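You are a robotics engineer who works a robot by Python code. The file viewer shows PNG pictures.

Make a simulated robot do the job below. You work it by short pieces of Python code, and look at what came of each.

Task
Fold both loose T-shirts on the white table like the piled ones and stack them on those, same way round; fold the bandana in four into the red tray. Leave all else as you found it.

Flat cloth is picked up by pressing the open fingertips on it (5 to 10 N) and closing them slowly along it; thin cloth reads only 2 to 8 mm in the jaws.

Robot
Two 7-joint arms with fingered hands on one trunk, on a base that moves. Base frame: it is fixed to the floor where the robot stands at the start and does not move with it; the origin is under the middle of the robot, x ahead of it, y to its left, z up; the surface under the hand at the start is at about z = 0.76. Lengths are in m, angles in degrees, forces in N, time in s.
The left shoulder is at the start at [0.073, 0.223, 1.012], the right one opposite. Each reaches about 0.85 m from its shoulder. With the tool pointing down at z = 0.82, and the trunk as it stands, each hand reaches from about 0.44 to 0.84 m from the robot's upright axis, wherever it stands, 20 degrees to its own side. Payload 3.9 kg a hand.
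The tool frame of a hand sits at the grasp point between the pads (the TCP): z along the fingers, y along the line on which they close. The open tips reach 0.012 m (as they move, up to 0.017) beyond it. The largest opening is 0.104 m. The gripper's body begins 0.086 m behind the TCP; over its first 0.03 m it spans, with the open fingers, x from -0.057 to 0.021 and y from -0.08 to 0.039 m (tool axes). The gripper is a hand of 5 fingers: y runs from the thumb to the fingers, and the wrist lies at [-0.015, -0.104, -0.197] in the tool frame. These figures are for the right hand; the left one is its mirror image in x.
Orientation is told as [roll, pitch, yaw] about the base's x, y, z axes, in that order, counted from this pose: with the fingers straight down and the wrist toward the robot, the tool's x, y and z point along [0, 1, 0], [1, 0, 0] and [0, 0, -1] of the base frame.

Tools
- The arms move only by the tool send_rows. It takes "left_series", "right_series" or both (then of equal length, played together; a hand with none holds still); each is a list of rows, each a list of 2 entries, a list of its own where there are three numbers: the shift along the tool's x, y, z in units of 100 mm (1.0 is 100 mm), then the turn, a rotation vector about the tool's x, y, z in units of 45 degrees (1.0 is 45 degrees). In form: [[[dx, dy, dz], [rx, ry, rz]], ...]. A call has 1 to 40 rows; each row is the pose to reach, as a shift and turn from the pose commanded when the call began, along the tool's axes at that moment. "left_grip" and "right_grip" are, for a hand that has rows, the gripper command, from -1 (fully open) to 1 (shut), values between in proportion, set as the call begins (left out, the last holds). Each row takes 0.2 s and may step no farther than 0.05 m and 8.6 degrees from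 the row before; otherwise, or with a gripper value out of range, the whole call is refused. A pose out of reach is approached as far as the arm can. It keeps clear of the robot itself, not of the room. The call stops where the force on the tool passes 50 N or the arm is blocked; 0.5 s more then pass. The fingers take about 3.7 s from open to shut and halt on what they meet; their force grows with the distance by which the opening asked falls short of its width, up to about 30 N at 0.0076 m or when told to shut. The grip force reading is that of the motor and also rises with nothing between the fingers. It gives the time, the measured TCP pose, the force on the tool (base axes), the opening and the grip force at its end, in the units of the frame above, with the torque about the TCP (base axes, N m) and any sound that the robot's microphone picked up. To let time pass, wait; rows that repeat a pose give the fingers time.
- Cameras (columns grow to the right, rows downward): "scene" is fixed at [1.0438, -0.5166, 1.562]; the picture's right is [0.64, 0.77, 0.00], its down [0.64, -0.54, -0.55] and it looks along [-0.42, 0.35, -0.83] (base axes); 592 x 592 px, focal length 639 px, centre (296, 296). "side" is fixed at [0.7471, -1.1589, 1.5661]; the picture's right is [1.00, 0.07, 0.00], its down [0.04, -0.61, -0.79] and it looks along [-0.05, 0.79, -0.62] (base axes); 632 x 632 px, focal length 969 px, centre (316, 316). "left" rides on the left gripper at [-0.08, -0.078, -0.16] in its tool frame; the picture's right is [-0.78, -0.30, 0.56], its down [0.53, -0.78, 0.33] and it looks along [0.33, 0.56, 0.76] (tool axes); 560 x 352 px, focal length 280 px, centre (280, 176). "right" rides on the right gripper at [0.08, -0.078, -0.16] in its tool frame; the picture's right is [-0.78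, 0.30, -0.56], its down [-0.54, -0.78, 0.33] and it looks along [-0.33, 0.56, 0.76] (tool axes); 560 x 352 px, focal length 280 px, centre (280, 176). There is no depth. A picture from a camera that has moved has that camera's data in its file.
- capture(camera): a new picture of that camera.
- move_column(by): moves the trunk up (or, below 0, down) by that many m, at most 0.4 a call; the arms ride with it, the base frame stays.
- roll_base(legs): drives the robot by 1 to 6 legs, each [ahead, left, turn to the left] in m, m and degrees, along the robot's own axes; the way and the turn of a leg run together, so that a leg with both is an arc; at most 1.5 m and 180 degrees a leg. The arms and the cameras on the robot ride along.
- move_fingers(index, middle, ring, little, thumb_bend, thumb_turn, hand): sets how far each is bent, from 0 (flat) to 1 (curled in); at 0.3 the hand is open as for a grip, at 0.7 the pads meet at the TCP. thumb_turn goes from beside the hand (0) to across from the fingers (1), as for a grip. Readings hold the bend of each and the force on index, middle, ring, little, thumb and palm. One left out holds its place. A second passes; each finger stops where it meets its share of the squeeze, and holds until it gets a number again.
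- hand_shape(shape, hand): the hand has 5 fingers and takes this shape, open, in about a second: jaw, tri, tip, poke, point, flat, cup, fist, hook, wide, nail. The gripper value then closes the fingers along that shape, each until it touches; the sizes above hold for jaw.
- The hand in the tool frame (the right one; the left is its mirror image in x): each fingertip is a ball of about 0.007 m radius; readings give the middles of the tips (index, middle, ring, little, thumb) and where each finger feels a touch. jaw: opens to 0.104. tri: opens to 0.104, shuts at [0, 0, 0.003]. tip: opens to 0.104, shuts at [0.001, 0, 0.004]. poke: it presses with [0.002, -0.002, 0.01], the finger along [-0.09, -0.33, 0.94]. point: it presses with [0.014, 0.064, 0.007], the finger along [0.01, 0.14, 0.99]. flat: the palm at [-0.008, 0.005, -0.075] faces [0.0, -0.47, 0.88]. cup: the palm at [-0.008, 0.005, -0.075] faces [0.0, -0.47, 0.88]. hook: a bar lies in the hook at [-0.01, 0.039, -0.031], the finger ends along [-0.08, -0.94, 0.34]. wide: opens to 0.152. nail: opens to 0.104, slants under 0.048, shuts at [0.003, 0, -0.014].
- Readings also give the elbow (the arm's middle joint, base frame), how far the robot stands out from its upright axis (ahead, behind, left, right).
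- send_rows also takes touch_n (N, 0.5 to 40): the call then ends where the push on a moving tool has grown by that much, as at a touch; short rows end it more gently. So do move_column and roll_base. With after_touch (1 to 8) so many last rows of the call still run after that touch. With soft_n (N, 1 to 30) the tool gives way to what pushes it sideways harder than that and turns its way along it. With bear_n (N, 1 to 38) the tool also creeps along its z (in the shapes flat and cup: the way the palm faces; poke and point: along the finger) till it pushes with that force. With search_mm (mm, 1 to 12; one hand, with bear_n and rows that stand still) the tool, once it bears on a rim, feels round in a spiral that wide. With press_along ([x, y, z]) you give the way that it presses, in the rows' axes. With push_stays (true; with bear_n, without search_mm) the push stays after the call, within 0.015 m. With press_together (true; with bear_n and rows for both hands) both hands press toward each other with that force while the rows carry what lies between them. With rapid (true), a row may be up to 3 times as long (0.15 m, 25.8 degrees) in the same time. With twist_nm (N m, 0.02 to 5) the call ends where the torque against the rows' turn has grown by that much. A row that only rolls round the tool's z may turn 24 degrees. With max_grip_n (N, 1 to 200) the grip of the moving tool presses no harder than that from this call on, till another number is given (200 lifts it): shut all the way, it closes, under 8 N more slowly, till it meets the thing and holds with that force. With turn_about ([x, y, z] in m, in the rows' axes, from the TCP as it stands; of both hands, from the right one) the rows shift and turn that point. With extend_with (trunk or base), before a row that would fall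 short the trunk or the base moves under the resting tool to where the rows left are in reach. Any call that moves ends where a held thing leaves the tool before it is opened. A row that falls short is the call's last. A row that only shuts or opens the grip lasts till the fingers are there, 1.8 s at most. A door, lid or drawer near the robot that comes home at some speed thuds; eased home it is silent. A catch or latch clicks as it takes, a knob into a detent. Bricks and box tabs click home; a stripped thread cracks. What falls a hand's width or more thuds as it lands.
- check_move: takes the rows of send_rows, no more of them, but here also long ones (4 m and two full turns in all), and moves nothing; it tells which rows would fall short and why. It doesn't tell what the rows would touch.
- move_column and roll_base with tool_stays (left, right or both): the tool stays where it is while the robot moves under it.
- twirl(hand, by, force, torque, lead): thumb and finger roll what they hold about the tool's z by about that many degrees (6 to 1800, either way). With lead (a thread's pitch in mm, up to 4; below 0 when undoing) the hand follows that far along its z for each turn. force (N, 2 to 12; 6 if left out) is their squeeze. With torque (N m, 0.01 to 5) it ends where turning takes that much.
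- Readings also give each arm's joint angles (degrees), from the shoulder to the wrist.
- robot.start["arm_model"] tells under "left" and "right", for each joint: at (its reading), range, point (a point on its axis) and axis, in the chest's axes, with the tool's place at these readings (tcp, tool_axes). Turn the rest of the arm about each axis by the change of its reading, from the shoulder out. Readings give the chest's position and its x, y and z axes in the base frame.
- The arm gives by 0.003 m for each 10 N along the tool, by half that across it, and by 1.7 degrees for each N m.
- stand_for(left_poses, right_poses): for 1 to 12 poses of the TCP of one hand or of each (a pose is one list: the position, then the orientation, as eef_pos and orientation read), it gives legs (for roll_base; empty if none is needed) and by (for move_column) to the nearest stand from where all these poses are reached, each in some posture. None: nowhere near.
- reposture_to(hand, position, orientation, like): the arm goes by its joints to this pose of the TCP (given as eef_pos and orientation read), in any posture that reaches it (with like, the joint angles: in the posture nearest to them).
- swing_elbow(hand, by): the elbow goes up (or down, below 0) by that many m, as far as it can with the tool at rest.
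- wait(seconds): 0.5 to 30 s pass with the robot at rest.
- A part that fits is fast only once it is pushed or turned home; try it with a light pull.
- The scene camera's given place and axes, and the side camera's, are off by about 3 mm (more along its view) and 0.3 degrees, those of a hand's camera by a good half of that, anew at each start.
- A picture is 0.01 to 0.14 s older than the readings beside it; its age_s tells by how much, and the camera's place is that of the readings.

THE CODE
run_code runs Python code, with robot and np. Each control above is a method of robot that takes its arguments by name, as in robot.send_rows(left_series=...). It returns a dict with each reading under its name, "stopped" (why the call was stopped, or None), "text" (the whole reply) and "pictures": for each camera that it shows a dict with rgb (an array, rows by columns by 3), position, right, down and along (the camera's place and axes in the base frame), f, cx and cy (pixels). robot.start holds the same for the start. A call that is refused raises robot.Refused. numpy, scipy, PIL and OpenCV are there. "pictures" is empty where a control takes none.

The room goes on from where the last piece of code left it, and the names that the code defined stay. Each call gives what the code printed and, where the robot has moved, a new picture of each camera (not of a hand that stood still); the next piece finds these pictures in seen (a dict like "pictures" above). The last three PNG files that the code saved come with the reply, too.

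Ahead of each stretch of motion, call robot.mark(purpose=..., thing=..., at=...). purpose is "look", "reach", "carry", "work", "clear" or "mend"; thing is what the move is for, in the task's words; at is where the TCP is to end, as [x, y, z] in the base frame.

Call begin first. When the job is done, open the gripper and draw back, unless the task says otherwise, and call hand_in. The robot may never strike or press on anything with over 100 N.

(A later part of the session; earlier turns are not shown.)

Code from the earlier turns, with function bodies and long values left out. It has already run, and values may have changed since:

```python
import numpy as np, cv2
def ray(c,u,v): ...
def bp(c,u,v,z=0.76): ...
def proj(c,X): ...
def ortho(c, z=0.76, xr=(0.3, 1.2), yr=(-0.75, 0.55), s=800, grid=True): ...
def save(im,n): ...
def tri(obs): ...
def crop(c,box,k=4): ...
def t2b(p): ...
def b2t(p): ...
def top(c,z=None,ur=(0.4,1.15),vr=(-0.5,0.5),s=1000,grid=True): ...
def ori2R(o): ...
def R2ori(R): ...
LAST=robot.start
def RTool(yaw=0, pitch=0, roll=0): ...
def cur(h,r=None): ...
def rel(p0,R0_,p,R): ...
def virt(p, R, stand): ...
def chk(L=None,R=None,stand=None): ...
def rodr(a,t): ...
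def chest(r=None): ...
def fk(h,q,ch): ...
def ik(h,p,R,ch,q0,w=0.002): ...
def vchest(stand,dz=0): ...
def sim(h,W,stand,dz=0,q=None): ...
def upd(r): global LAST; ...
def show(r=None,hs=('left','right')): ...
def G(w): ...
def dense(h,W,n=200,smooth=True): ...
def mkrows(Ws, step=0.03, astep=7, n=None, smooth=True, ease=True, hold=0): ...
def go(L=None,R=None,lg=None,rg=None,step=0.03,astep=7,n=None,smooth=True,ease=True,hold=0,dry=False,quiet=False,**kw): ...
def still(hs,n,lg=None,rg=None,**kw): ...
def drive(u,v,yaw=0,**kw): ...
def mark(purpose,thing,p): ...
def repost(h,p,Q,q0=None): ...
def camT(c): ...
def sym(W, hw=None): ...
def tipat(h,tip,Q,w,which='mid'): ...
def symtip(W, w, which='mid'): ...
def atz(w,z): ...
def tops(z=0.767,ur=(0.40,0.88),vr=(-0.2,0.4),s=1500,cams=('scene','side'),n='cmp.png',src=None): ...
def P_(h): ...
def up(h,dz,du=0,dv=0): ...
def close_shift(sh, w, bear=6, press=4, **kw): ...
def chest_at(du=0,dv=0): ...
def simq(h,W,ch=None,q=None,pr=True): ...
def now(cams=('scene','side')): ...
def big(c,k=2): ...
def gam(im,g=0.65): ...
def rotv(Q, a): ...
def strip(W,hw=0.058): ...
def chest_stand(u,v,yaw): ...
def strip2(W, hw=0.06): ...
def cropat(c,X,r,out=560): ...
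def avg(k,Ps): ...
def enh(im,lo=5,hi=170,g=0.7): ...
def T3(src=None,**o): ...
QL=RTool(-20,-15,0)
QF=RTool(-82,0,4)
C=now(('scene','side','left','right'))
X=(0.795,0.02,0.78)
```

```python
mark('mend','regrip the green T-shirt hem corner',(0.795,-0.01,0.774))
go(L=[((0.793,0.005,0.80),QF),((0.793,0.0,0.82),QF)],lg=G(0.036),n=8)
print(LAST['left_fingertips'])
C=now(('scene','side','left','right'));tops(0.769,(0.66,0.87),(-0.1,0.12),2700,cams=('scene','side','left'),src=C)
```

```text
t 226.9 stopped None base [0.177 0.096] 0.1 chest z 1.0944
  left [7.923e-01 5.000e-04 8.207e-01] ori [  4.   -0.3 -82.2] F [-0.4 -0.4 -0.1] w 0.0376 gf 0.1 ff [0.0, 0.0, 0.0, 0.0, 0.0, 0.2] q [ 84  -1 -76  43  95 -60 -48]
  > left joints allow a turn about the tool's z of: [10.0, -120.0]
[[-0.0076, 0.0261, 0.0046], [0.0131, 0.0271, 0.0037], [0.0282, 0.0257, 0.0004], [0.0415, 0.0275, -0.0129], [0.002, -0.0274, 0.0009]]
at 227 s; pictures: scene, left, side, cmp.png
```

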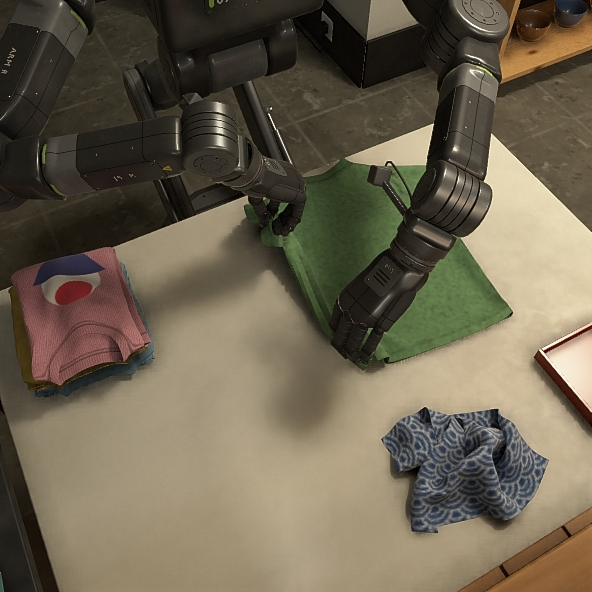

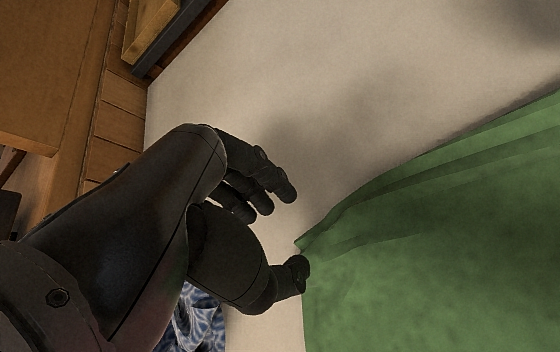

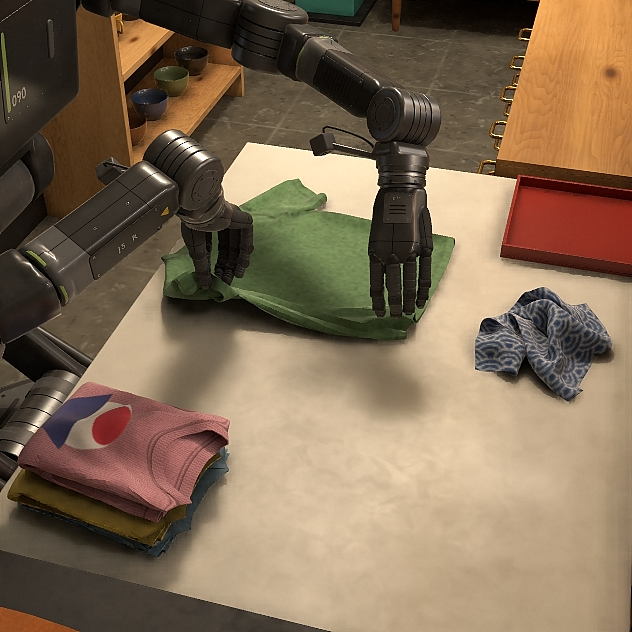

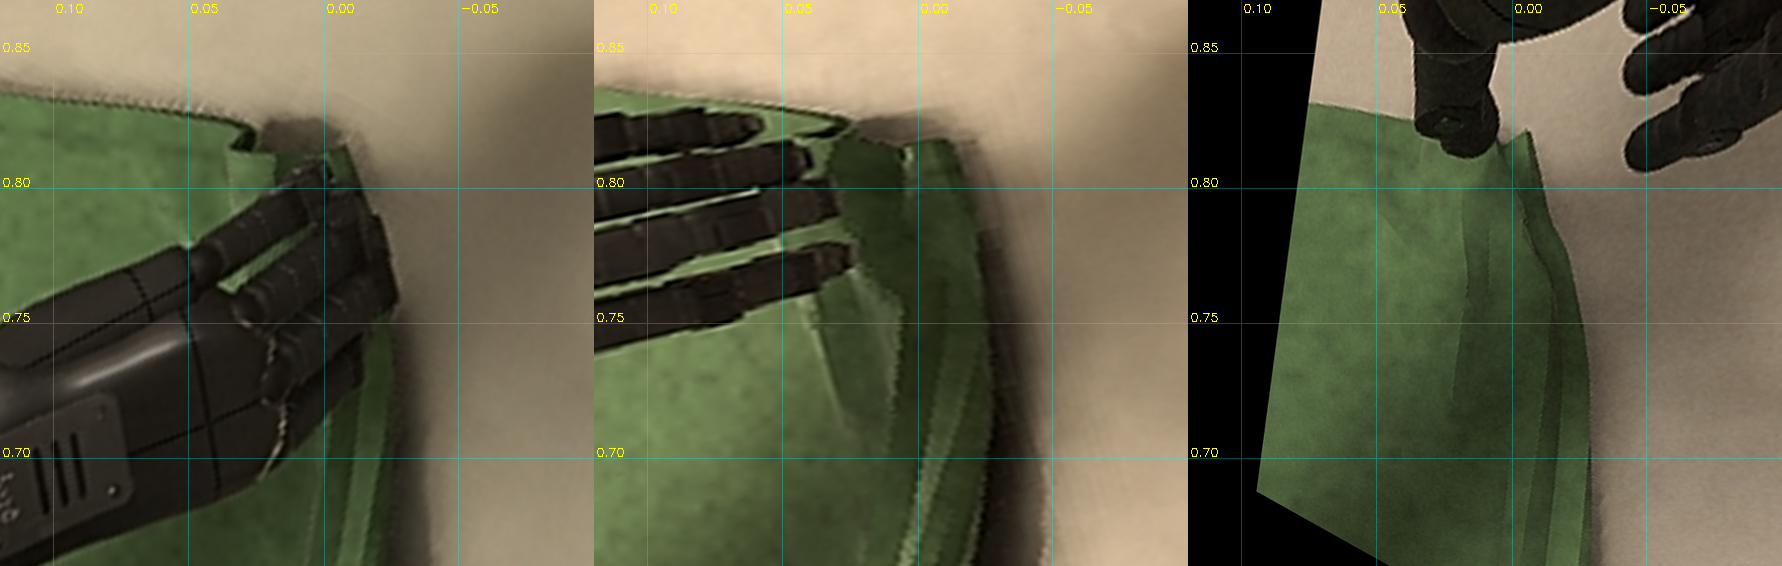

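```python
QF=RTool(-82,0,1)
go(L=[((0.79,-0.006,0.79),QF),((0.79,-0.005,0.776),QF)],lg=G(0.024),step=0.015,quiet=True)
close_shift({'left':[0,0.011,0]},0.026,bear=5,press=3,max_grip_n=14)
print(LAST['left_fingertips'])
```

```text
pressed [([0.7901, -0.005, 0.7731], 5.4)]
t 233.6 stopped None base [0.177 0.096] 0.1 chest z 1.0943
  left [0.7899 0.0046 0.7741] ori [  1.1   0.4 -81.9] F [-0.8 -1.6  5. ] w 0.0 gf 14.2 ff [0.1, 0.1, 0.0, 0.1, 0.1, 0.0] q [ 82  -4 -78  34  99 -59 -54]
  > left joints allow a turn about the tool's z of: [0.0, -120.0]
[[-0.0061, 0.0041, 0.0055], [0.0109, 0.003, 0.0041], [0.0284, -0.0005, 0.0005], [0.0416, 0.001, -0.0131], [-0.0004, -0.0102, 0.0042]]
at 234 s; pictures: scene, left, side
```

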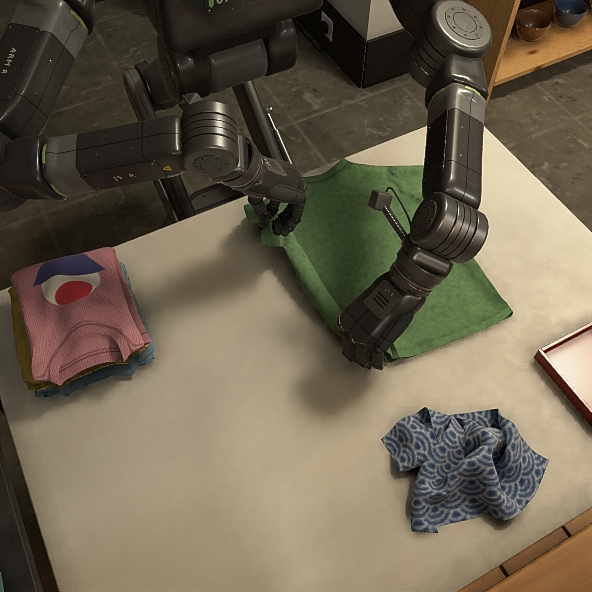

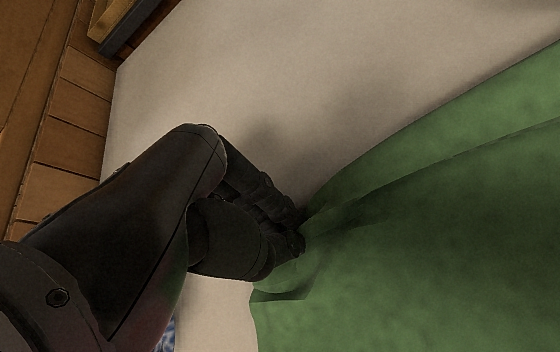

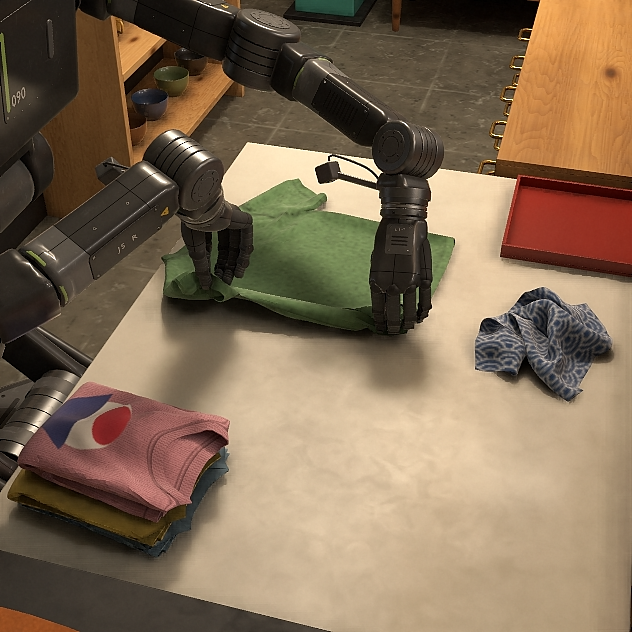

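```python
mark('work','fold the green T-shirt right side in',(0.555,0.115,0.79))
go(L=[((0.79,-0.004,0.797),RTool(-83,3,2)),((0.791,0.014,0.804),RTool(-85,14,3)),((0.792,0.032,0.798),RTool(-86,24,4)),((0.793,0.044,0.787),RTool(-87,31,4))],
   R=[((0.554,0.0,0.835),RTool(90,-9)),((0.556,0.04,0.845),RTool(90,-15)),((0.558,0.085,0.828),RTool(88,-24)),((0.558,0.113,0.793),RTool(86,-30))],step=0.018)
C=now();tops(0.775,(0.40,0.87),(-0.18,0.40),1550,src=C)
```

```text
t 237.1 stopped None base [0.177 0.096] 0.1 chest z 1.0942
  left [0.7928 0.0448 0.7856] ori [  4.2 -31.1 -87.1] F [-0.6 -0.2  0.5] w 0.0 gf 14.3 ff [0.0, 0.1, 0.1, 0.0, 0.0, 0.1] q [ 68  10 -59  44 120 -56 -85]
  right [0.5578 0.1135 0.7928] ori [-0.  29.8 86.1] F [-0.1 -0.2  0.3] w 0.0 gf 30.0 ff [0.0, 0.1, 0.0, 0.1, 0.0, 0.0] q [ 74  12 -78 100  69 -93  -2]
  > left joints allow a turn about the tool's z of: [20.0, -30.0]
  > right joints allow a turn about the tool's z of: [120.0, -90.0]
at 237 s; pictures: scene, right, left, side, cmp.png
```

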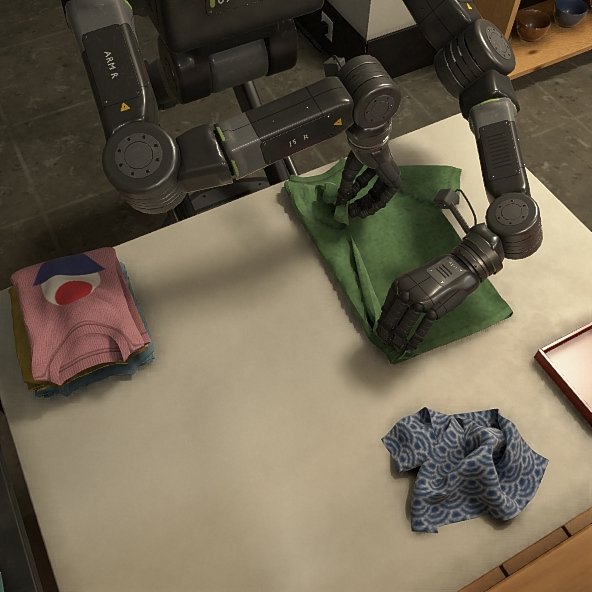

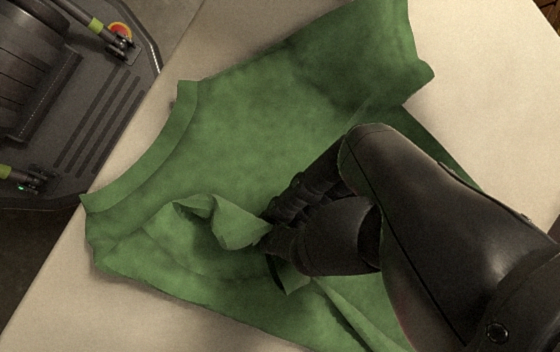

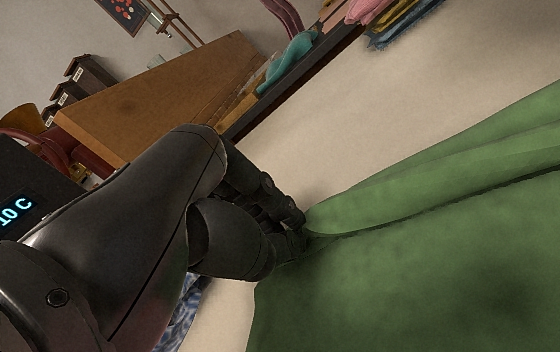

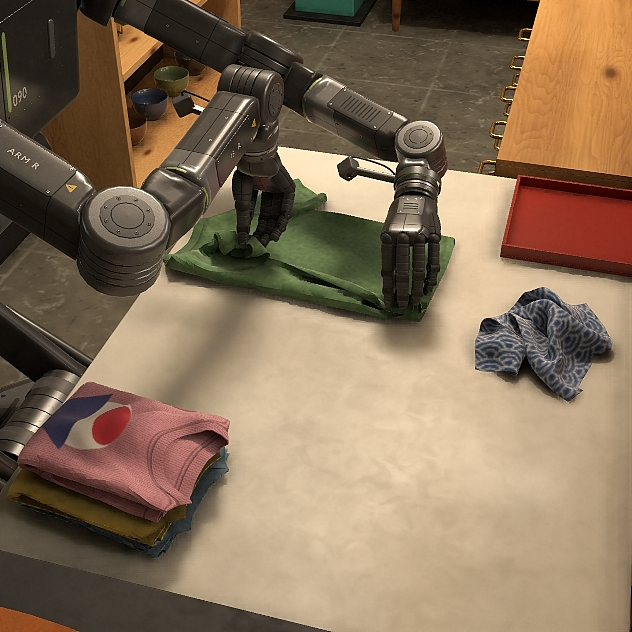

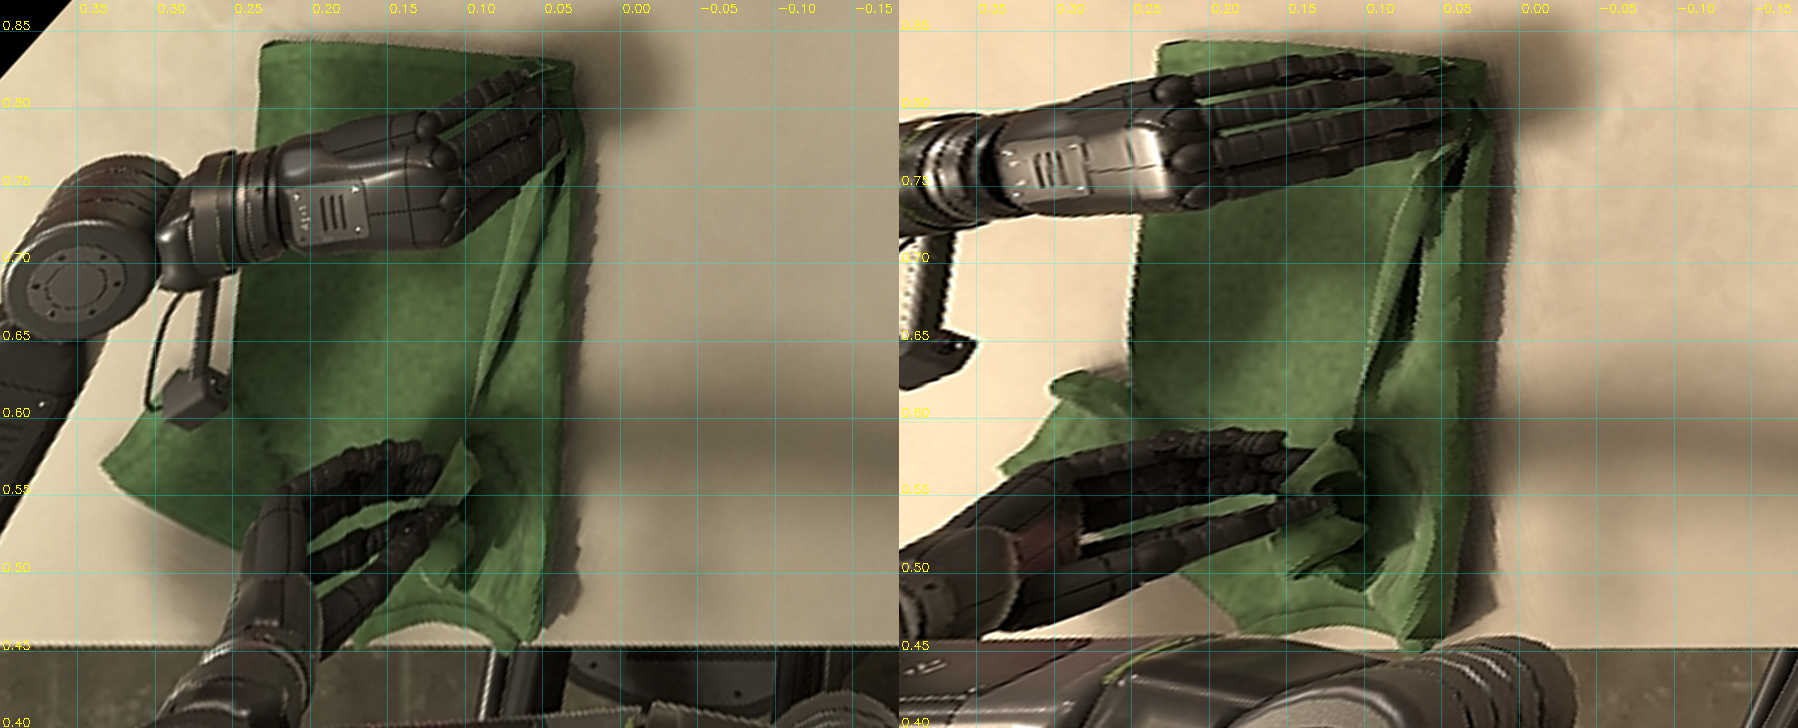

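```python
go(L=[((0.793,0.034,0.785),RTool(-87,28,4))],R=[((0.556,0.096,0.789),RTool(86,-27))],n=4,quiet=True)
mark('clear','green T-shirt',(0.565,0.27,0.83))
go(L=[((0.793,0.05,0.789),RTool(-87,12,4))],R=[((0.55,0.114,0.789),RTool(86,-10))],n=6,lg=G(0.03),rg=G(0.03),quiet=True)
go(L=[((0.795,0.075,0.789),RTool(-87,-3,2)),((0.798,0.105,0.789),RTool(-87,-5,2)),((0.805,0.17,0.83),RTool(-87,0,2))],R=[((0.545,0.15,0.788),RTool(86,4)),((0.545,0.195,0.788),RTool(86,5)),((0.56,0.265,0.83),RTool(86,0))],step=0.018)
C=now();tops(0.772,(0.40,0.87),(-0.18,0.40),1550,src=C)
```

```text
t 245.5 stopped None base [0.177 0.096] 0.1 chest z 1.095
  left [0.8049 0.1713 0.8299] ori [  1.9   0.1 -87.1] F [-0.2 -0.5 -0.2] w 0.0291 gf 0.0 ff [0.0, 0.0, 0.0, 0.0, 0.1, 0.1] q [ 86  18 -77  49 108 -70 -64]
  right [0.5605 0.2663 0.8289] ori [-0.2  0.2 86. ] F [0.6 0.2 0. ] w 0.0323 gf 0.0 ff [0.0, 0.0, 0.0, 0.1, 0.0, 0.1] q [ 69   3 -70  96  64 -72  -3]
  > left joints allow a turn about the tool's z of: [20.0, -160.0]
  > right joints allow a turn about the tool's z of: [110.0, -80.0]
at 245 s; pictures: scene, right, left, side, cmp.png
```

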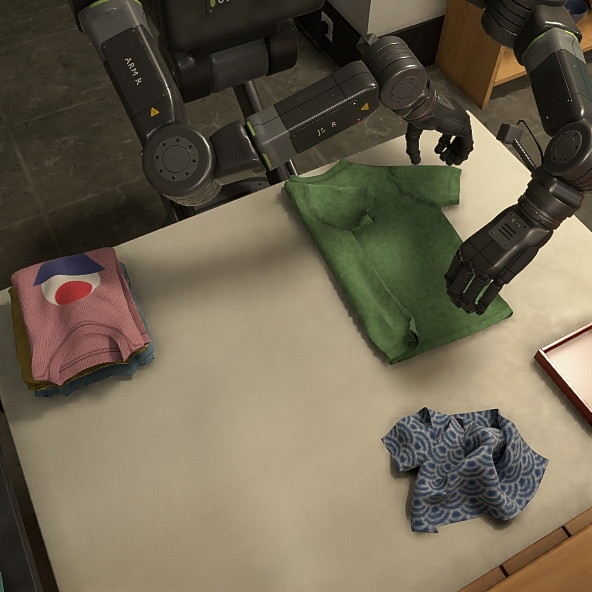

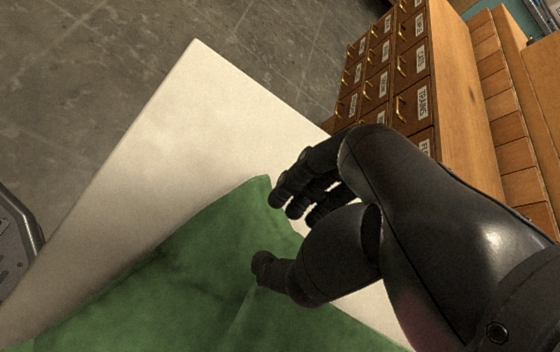

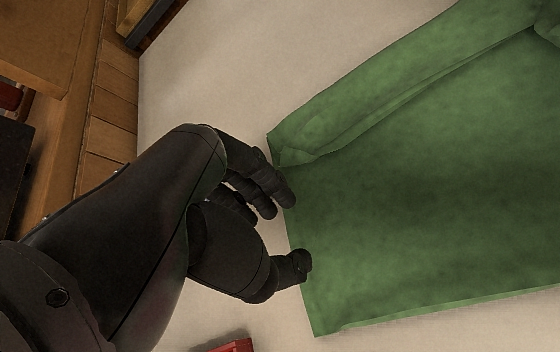

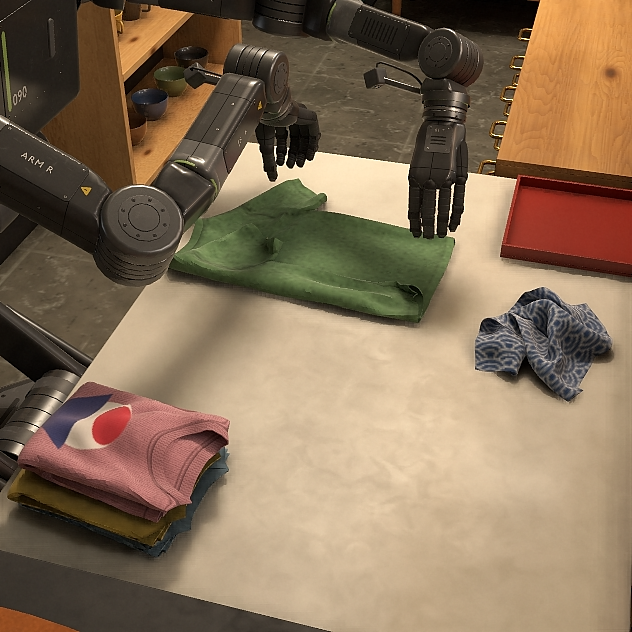

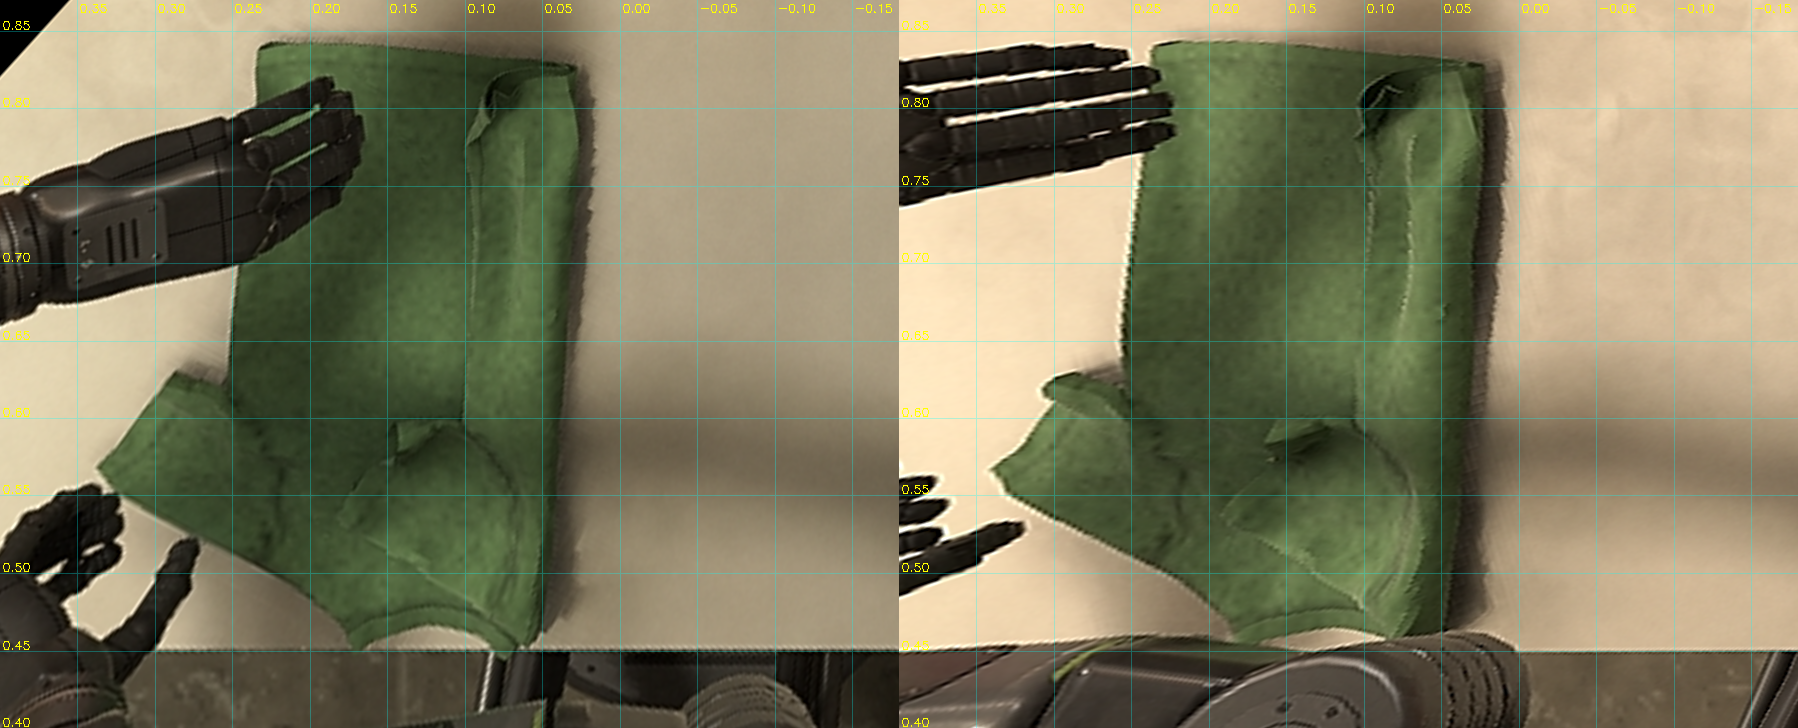

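```python
mark('reach','green T-shirt left cuff and hem corner',(0.572,0.307,0.774))
QF=RTool(-88,0,2)
go(L=[((0.811,0.212,0.80),QF),((0.812,0.218,0.776),QF)],R=[((0.571,0.302,0.80),RTool(86)),((0.572,0.307,0.776),RTool(86))],lg=G(0.031),rg=G(0.038),step=0.02,quiet=True)
mark('work','fold the green T-shirt left side in',(0.558,0.132,0.797))
close_shift({'left':[0,-0.017,0],'right':[-0.001,-0.02,0]},0.036,bear=5,press=3,max_grip_n=14)
print(LAST['left_fingertips'],LAST['right_fingertips'])
go(L=[((0.812,0.196,0.787),RTool(-88,-5,2)),((0.811,0.183,0.795),RTool(-88,-13,3)),((0.81,0.171,0.792),RTool(-88,-20,4)),((0.809,0.164,0.785),RTool(-88,-25,5))],
   R=[((0.569,0.262,0.812),RTool(86,4)),((0.565,0.205,0.835),RTool(86,12)),((0.561,0.162,0.825),RTool(86,20)),((0.559,0.133,0.795),RTool(86,26))],step=0.02)
C=now();tops(0.775,(0.40,0.87),(-0.18,0.40),1550,src=C)
```

```text
pressed [([0.8121, 0.2165, 0.7727], 4.4), ([0.5713, 0.3071, 0.773], 5.1)]
t 251.2 stopped None base [0.177 0.096] 0.1 chest z 1.0945
  left [0.8117 0.1997 0.7734] ori [  1.9  -0.1 -87.8] F [-0.8  0.9  4.9] w 0.0 gf 13.7 ff [0.1, 0.0, 0.0, 0.0, 0.1, 0.0] q [ 81  17 -75  39 108 -70 -75]
  right [0.5703 0.2875 0.7741] ori [ 0.3  0.  86.1] F [ 0.8 -0.2  5.3] w 0.0 gf 14.0 ff [0.0, 0.1, 0.0, 0.0, 0.0, 0.0] q [ 71   2 -82  87  67 -58  -5]
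  > left joints allow a turn about the tool's z of: [10.0, -150.0]
  > right joints allow a turn about the tool's z of: [100.0, -70.0]
[[-0.0056, 0.0052, 0.0034], [0.0115, 0.0012, 0.0039], [0.0281, 0.0, 0.0012], [0.0418, 0.0009, -0.0125], [-0.0004, -0.0092, 0.0045]] [[0.0067, 0.0057, 0.0043], [-0.011, 0.0054, 0.0048], [-0.0264, -0.001, -0.0007], [-0.0413, 0.0018, -0.0123], [0.0001, -0.0085, 0.0034]]
t 254.8 stopped None base [0.177 0.096] 0.1 chest z 1.0937
  left [0.809  0.164  0.7832] ori [  4.9  25.  -87.9] F [-0.6  0.1  0.2] w 0.0 gf 13.8 ff [0.1, 0.0, 0.1, 0.0, 0.0, 0.1] q [ 88   5 -88  39  91 -74 -58]
  right [0.5591 0.132  0.7935] ori [ -0.1 -25.9  85.7] F [1.3 0.8 0.1] w 0.0 gf 13.7 ff [0.1, 0.1, 0.0, 0.1, 0.0, 0.1] q [ 54  39 -69 113  87 -36 -34]
  > left joints allow a turn about the tool's z of: [10.0, -150.0]
  > right joints allow a turn about the tool's z of: [120.0, -180.0]
at 255 s; pictures: scene, right, left, side, cmp.png
```

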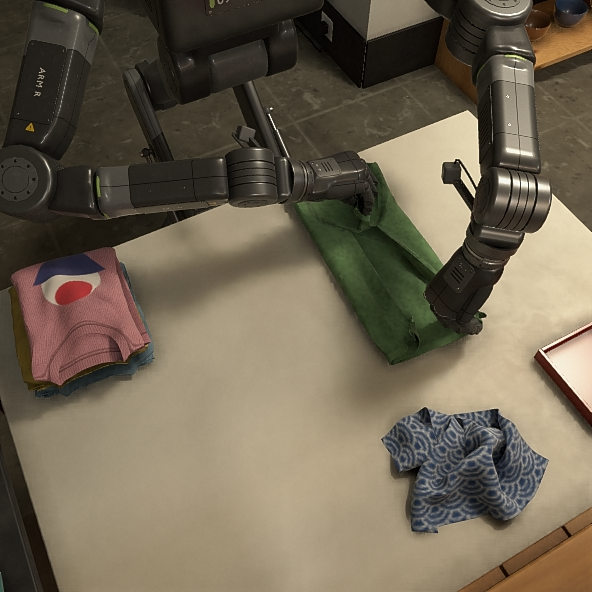

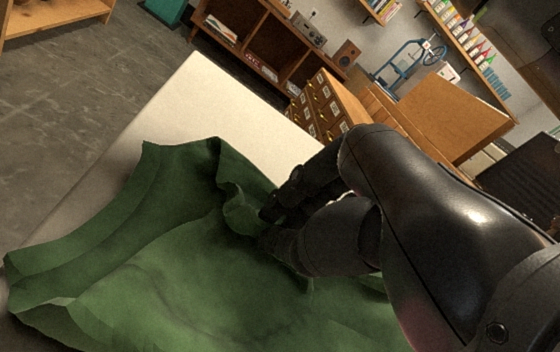

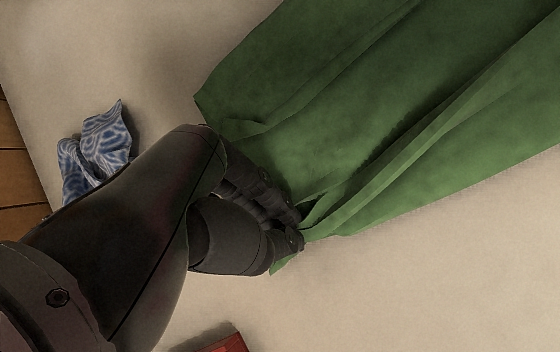

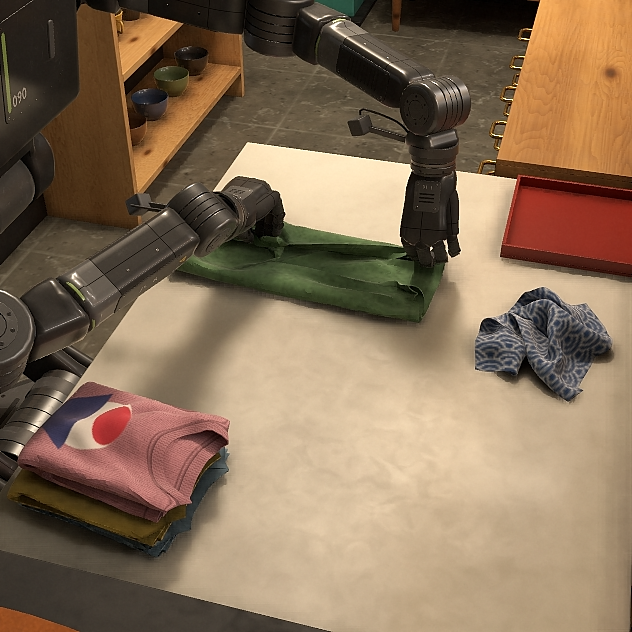

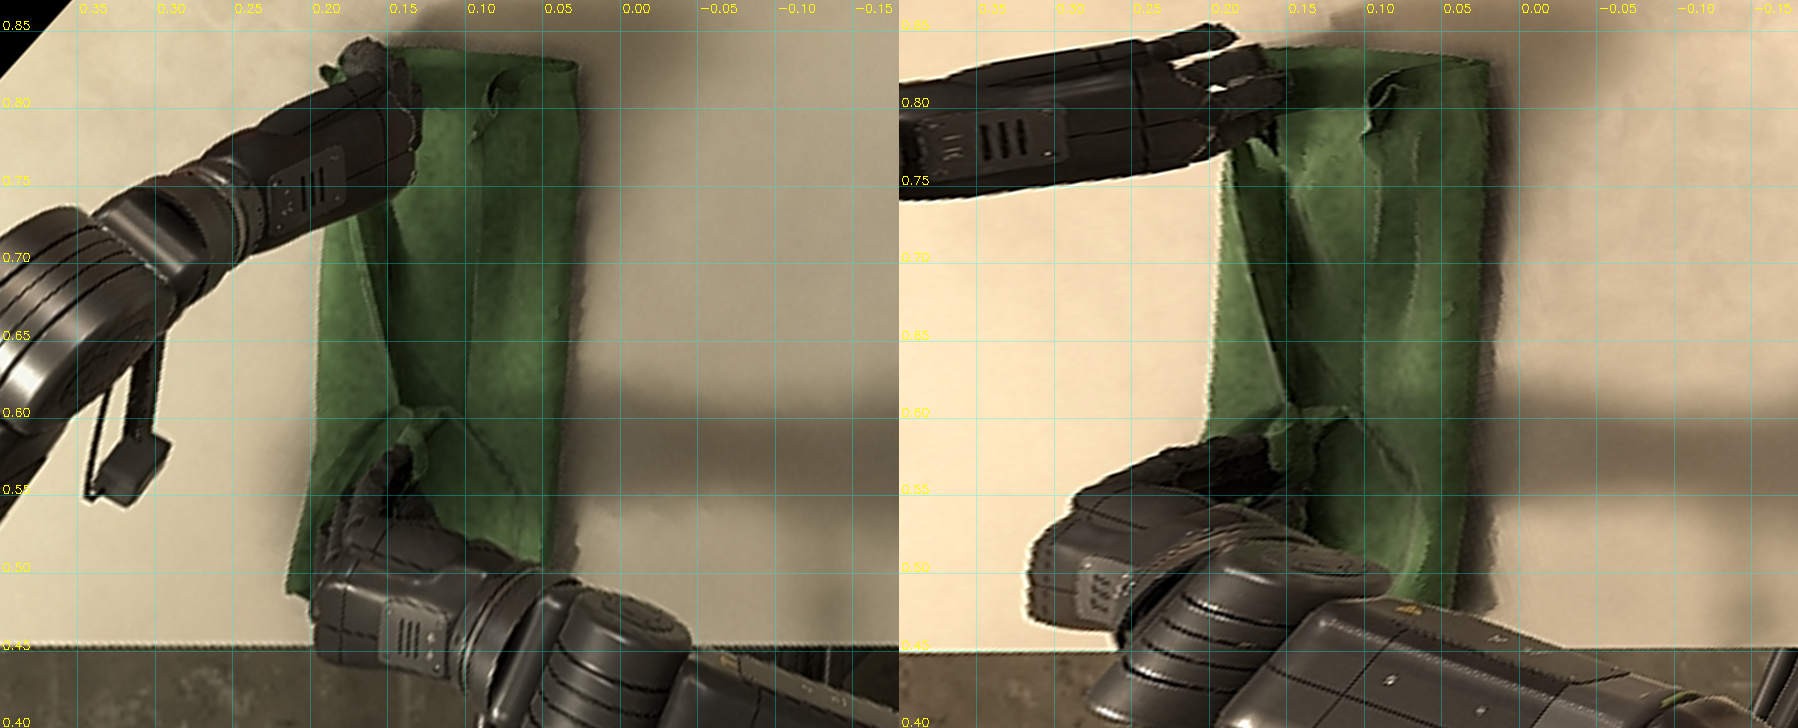

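```python
go(L=[((0.808,0.15,0.785),RTool(-88,-24,5))],R=[((0.556,0.125,0.794),RTool(86,24))],n=3,quiet=True)
mark('clear','green T-shirt',(0.60,-0.04,0.87))
go(L=[((0.808,0.134,0.787),RTool(-88,-8,5))],R=[((0.553,0.107,0.797),RTool(86,10))],n=6,lg=G(0.028),rg=G(0.028),quiet=True)
go(L=[((0.808,0.115,0.79),RTool(-88,8,5)),((0.807,0.09,0.793),RTool(-88,14,5)),((0.785,0.09,0.835),RTool(-75,5,4)),((0.66,0.22,0.88),RTool(-45,5,0))],
   R=[((0.55,0.08,0.797),RTool(86,-4)),((0.547,0.04,0.797),RTool(86,-5)),((0.55,0.005,0.83),RTool(80,0)),((0.60,-0.04,0.87),RTool(50,0))],step=0.022)
C=now();tops(0.775,(0.40,0.87),(-0.18,0.40),1550,src=C)
```

```text
t 261.9 stopped None base [0.177 0.096] 0.1 chest z 1.0947
  left [0.6595 0.2195 0.88  ] ori [  0.1  -5.  -45. ] F [-0.3 -0.3 -0.2] w 0.0283 gf 0.1 ff [0.0, 0.1, 0.0, 0.0, 0.0, 0.0] q [ 89  54 -85 117  70 -51  23]
  right [ 0.5991 -0.04    0.8703] ori [ 0.1  0.1 49.9] F [ 0.4  0.3 -0.3] w 0.0284 gf 0.1 ff [0.0, 0.1, 0.0, 0.1, 0.0, 0.0] q [ 73  57 -67 126  72 -64  17]
  > left joints allow a turn about the tool's z of: [190.0, -140.0]
  > right joints allow a turn about the tool's z of: [140.0, -200.0]
at 262 s; pictures: scene, right, left, side, cmp.png
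```

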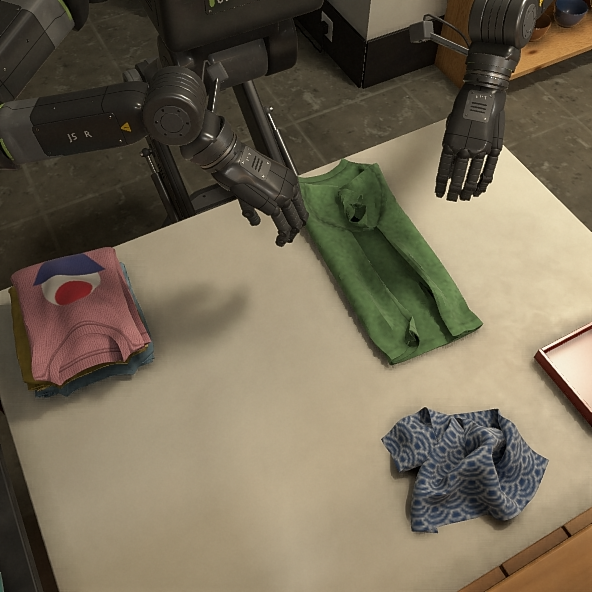

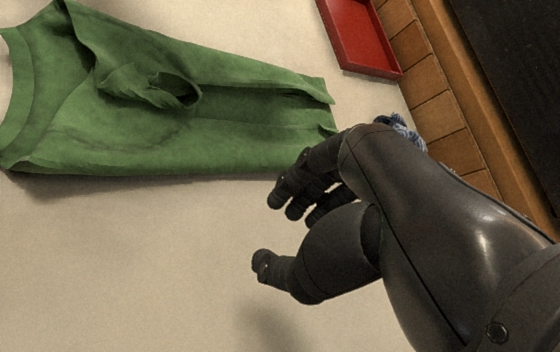

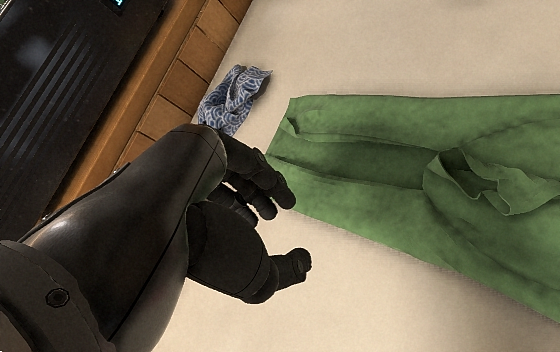

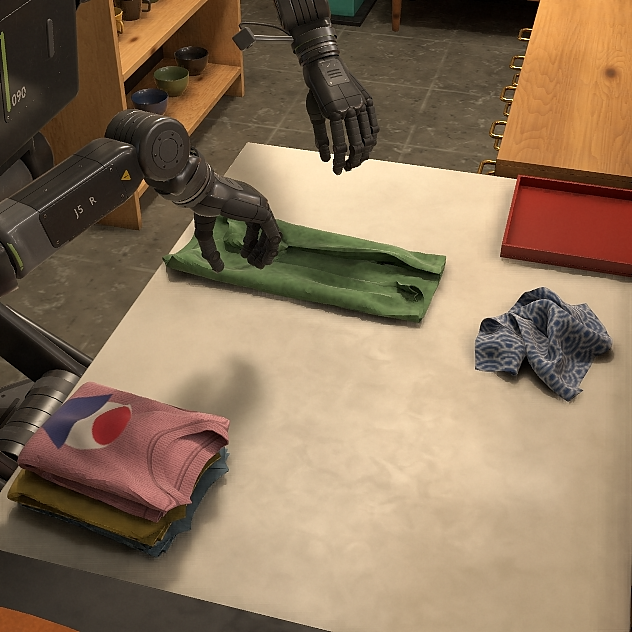

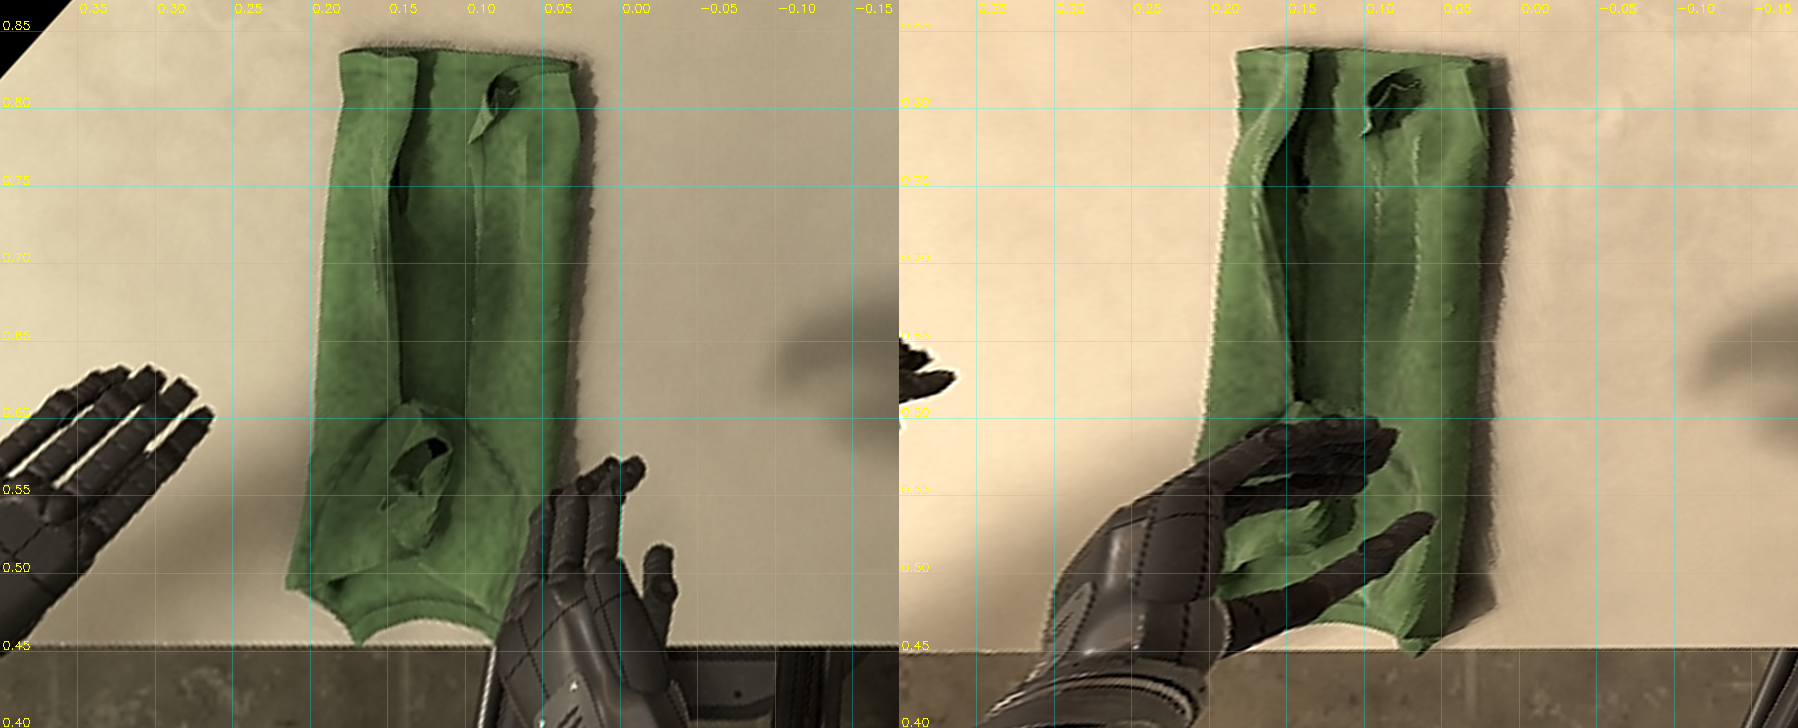

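```python
mark('reach','green T-shirt shoulders',(0.445,0.07,0.78))
drive(0.022,0.105,0)
QGL=RTool(-25,38);QGR=RTool(25,38);w=0.095
L=[tipat('left',(0.525,0.212,0.84),RTool(-26,30),w,'im'),tipat('left',(0.508,0.194,0.80),QGL,w,'im'),tipat('left',(0.508,0.194,0.7715),QGL,w,'im')]
R=[tipat('right',(0.51,0.055,0.84),RTool(26,30),w,'im'),tipat('right',(0.493,0.074,0.80),QGR,w,'im'),tipat('right',(0.493,0.074,0.7715),QGR,w,'im')]
for p_,Q in L: print('thumb',np.round(p_+b2t(Q.apply([0,-w/2-0.007,0.0035])),3))
go(L=L[:1],R=R[:1],lg=G(w),rg=G(w),n=11)
```

```text
t 263.7 stopped None base [0.021 0.105] 0.2 chest z 1.0947
  left [0.5019 0.2286 0.8806] ori [  0.2  -5.1 -45. ] F [-0.1  0.2 -0.1] w 0.0283 gf 0.1 ff [0.0, 0.0, 0.1, 0.0, 0.1, 0.0] q [ 89  54 -85 117  70 -51  23]
  right [ 0.4412 -0.0313  0.8709] ori [-0.1  0.  49.9] F [0.9 0.2 0.3] w 0.0284 gf 0.2 ff [0.0, 0.0, 0.1, 0.0, 0.0, 0.0] q [ 73  57 -67 126  71 -64  17]
thumb [0.439 0.251 0.786]
thumb [0.429 0.228 0.733]
thumb [0.429 0.228 0.705]
t 267.1 stopped None base [0.021 0.105] 0.2 chest z 1.0947
  left [0.4811 0.2313 0.8164] ori [  0.2 -30.  -26.1] F [-0.1 -0.3  0. ] w 0.0945 gf 0.0 ff [0.0, 0.0, 0.0, 0.0, 0.0, 0.0] q [ 52  60 -75 131  -4 -46  72]
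  right [0.4657 0.0348 0.8159] ori [ -0.3 -29.9  26.1] F [1.2 0.8 0.2] w 0.0956 gf 0.1 ff [0.0, 0.0, 0.1, 0.0, 0.0, 0.0] q [ 41  47 -65 133  -4 -57  61]
  > left joints allow a turn about the tool's z of: [60.0, -80.0]
  > right joints allow a turn about the tool's z of: [90.0, -60.0]
at 267 s; pictures: scene, right, left, side
```

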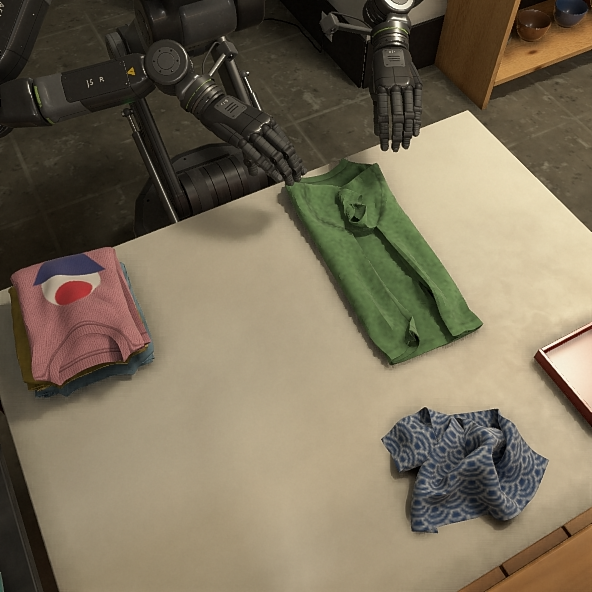

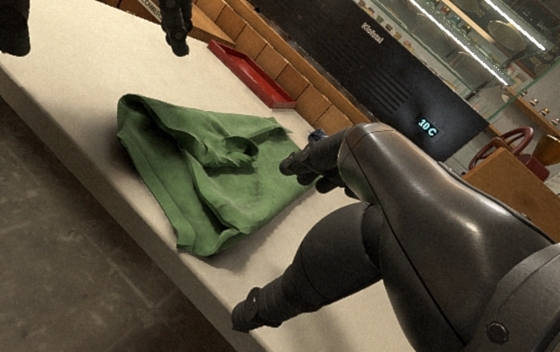

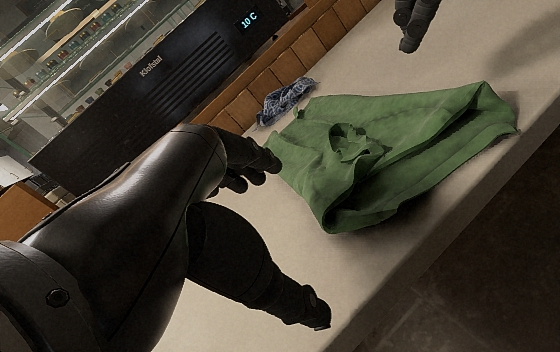

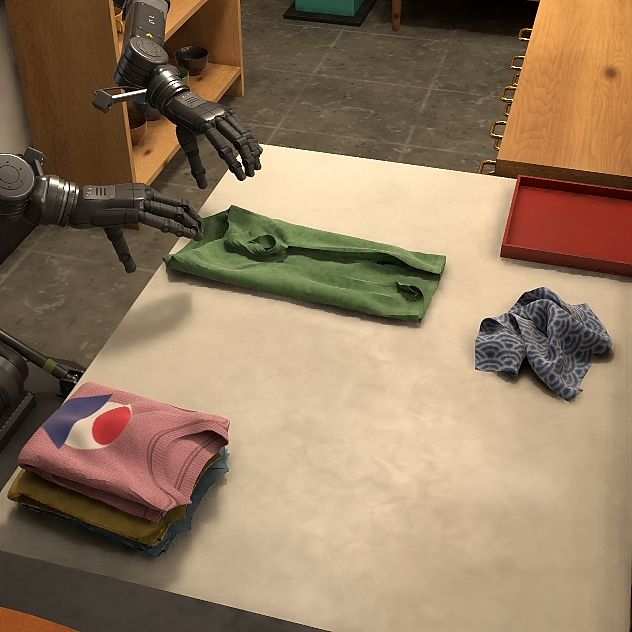

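```python
print([np.round(bp(camT(seen['left']),u,v,0.762),3).tolist() for u,v in [(362,305),(557,84)]],[np.round(bp(camT(seen['right']),u,v,0.762),3).tolist() for u,v in [(190,267),(30,97)]])
T3(left=(326,231),right=(121,96),side=(232,205));T3(left=(519,131),right=(178,250));T3(left=(484,82),right=(208,254));T3(left=(391,214),right=(118,134))
save(np.hstack([enh(crop(seen['left'],(280,60,540,260),3),3,130),enh(crop(seen['right'],(80,70,340,270),3),3,150)]),'z.png')
```

```text
[[0.441, 0.231, 0.762], [0.447, 0.027, 0.762]] [[0.442, 0.058, 0.762], [0.441, 0.228, 0.762]]
[0.498 0.213 0.781] [[-3.0, -0.8], [-0.4, -1.9], [-1.1, 2.3]]
[0.445 0.072 0.761] [[-0.4, -0.3], [-0.4, 0.3]]
[0.459 0.057 0.783] [[17.8, 8.4], [12.7, -14.3]]
[0.465 0.172 0.774] [[-1.3, -1.2], [-1.4, 0.8]]
at 267 s; pictures: z.png
```

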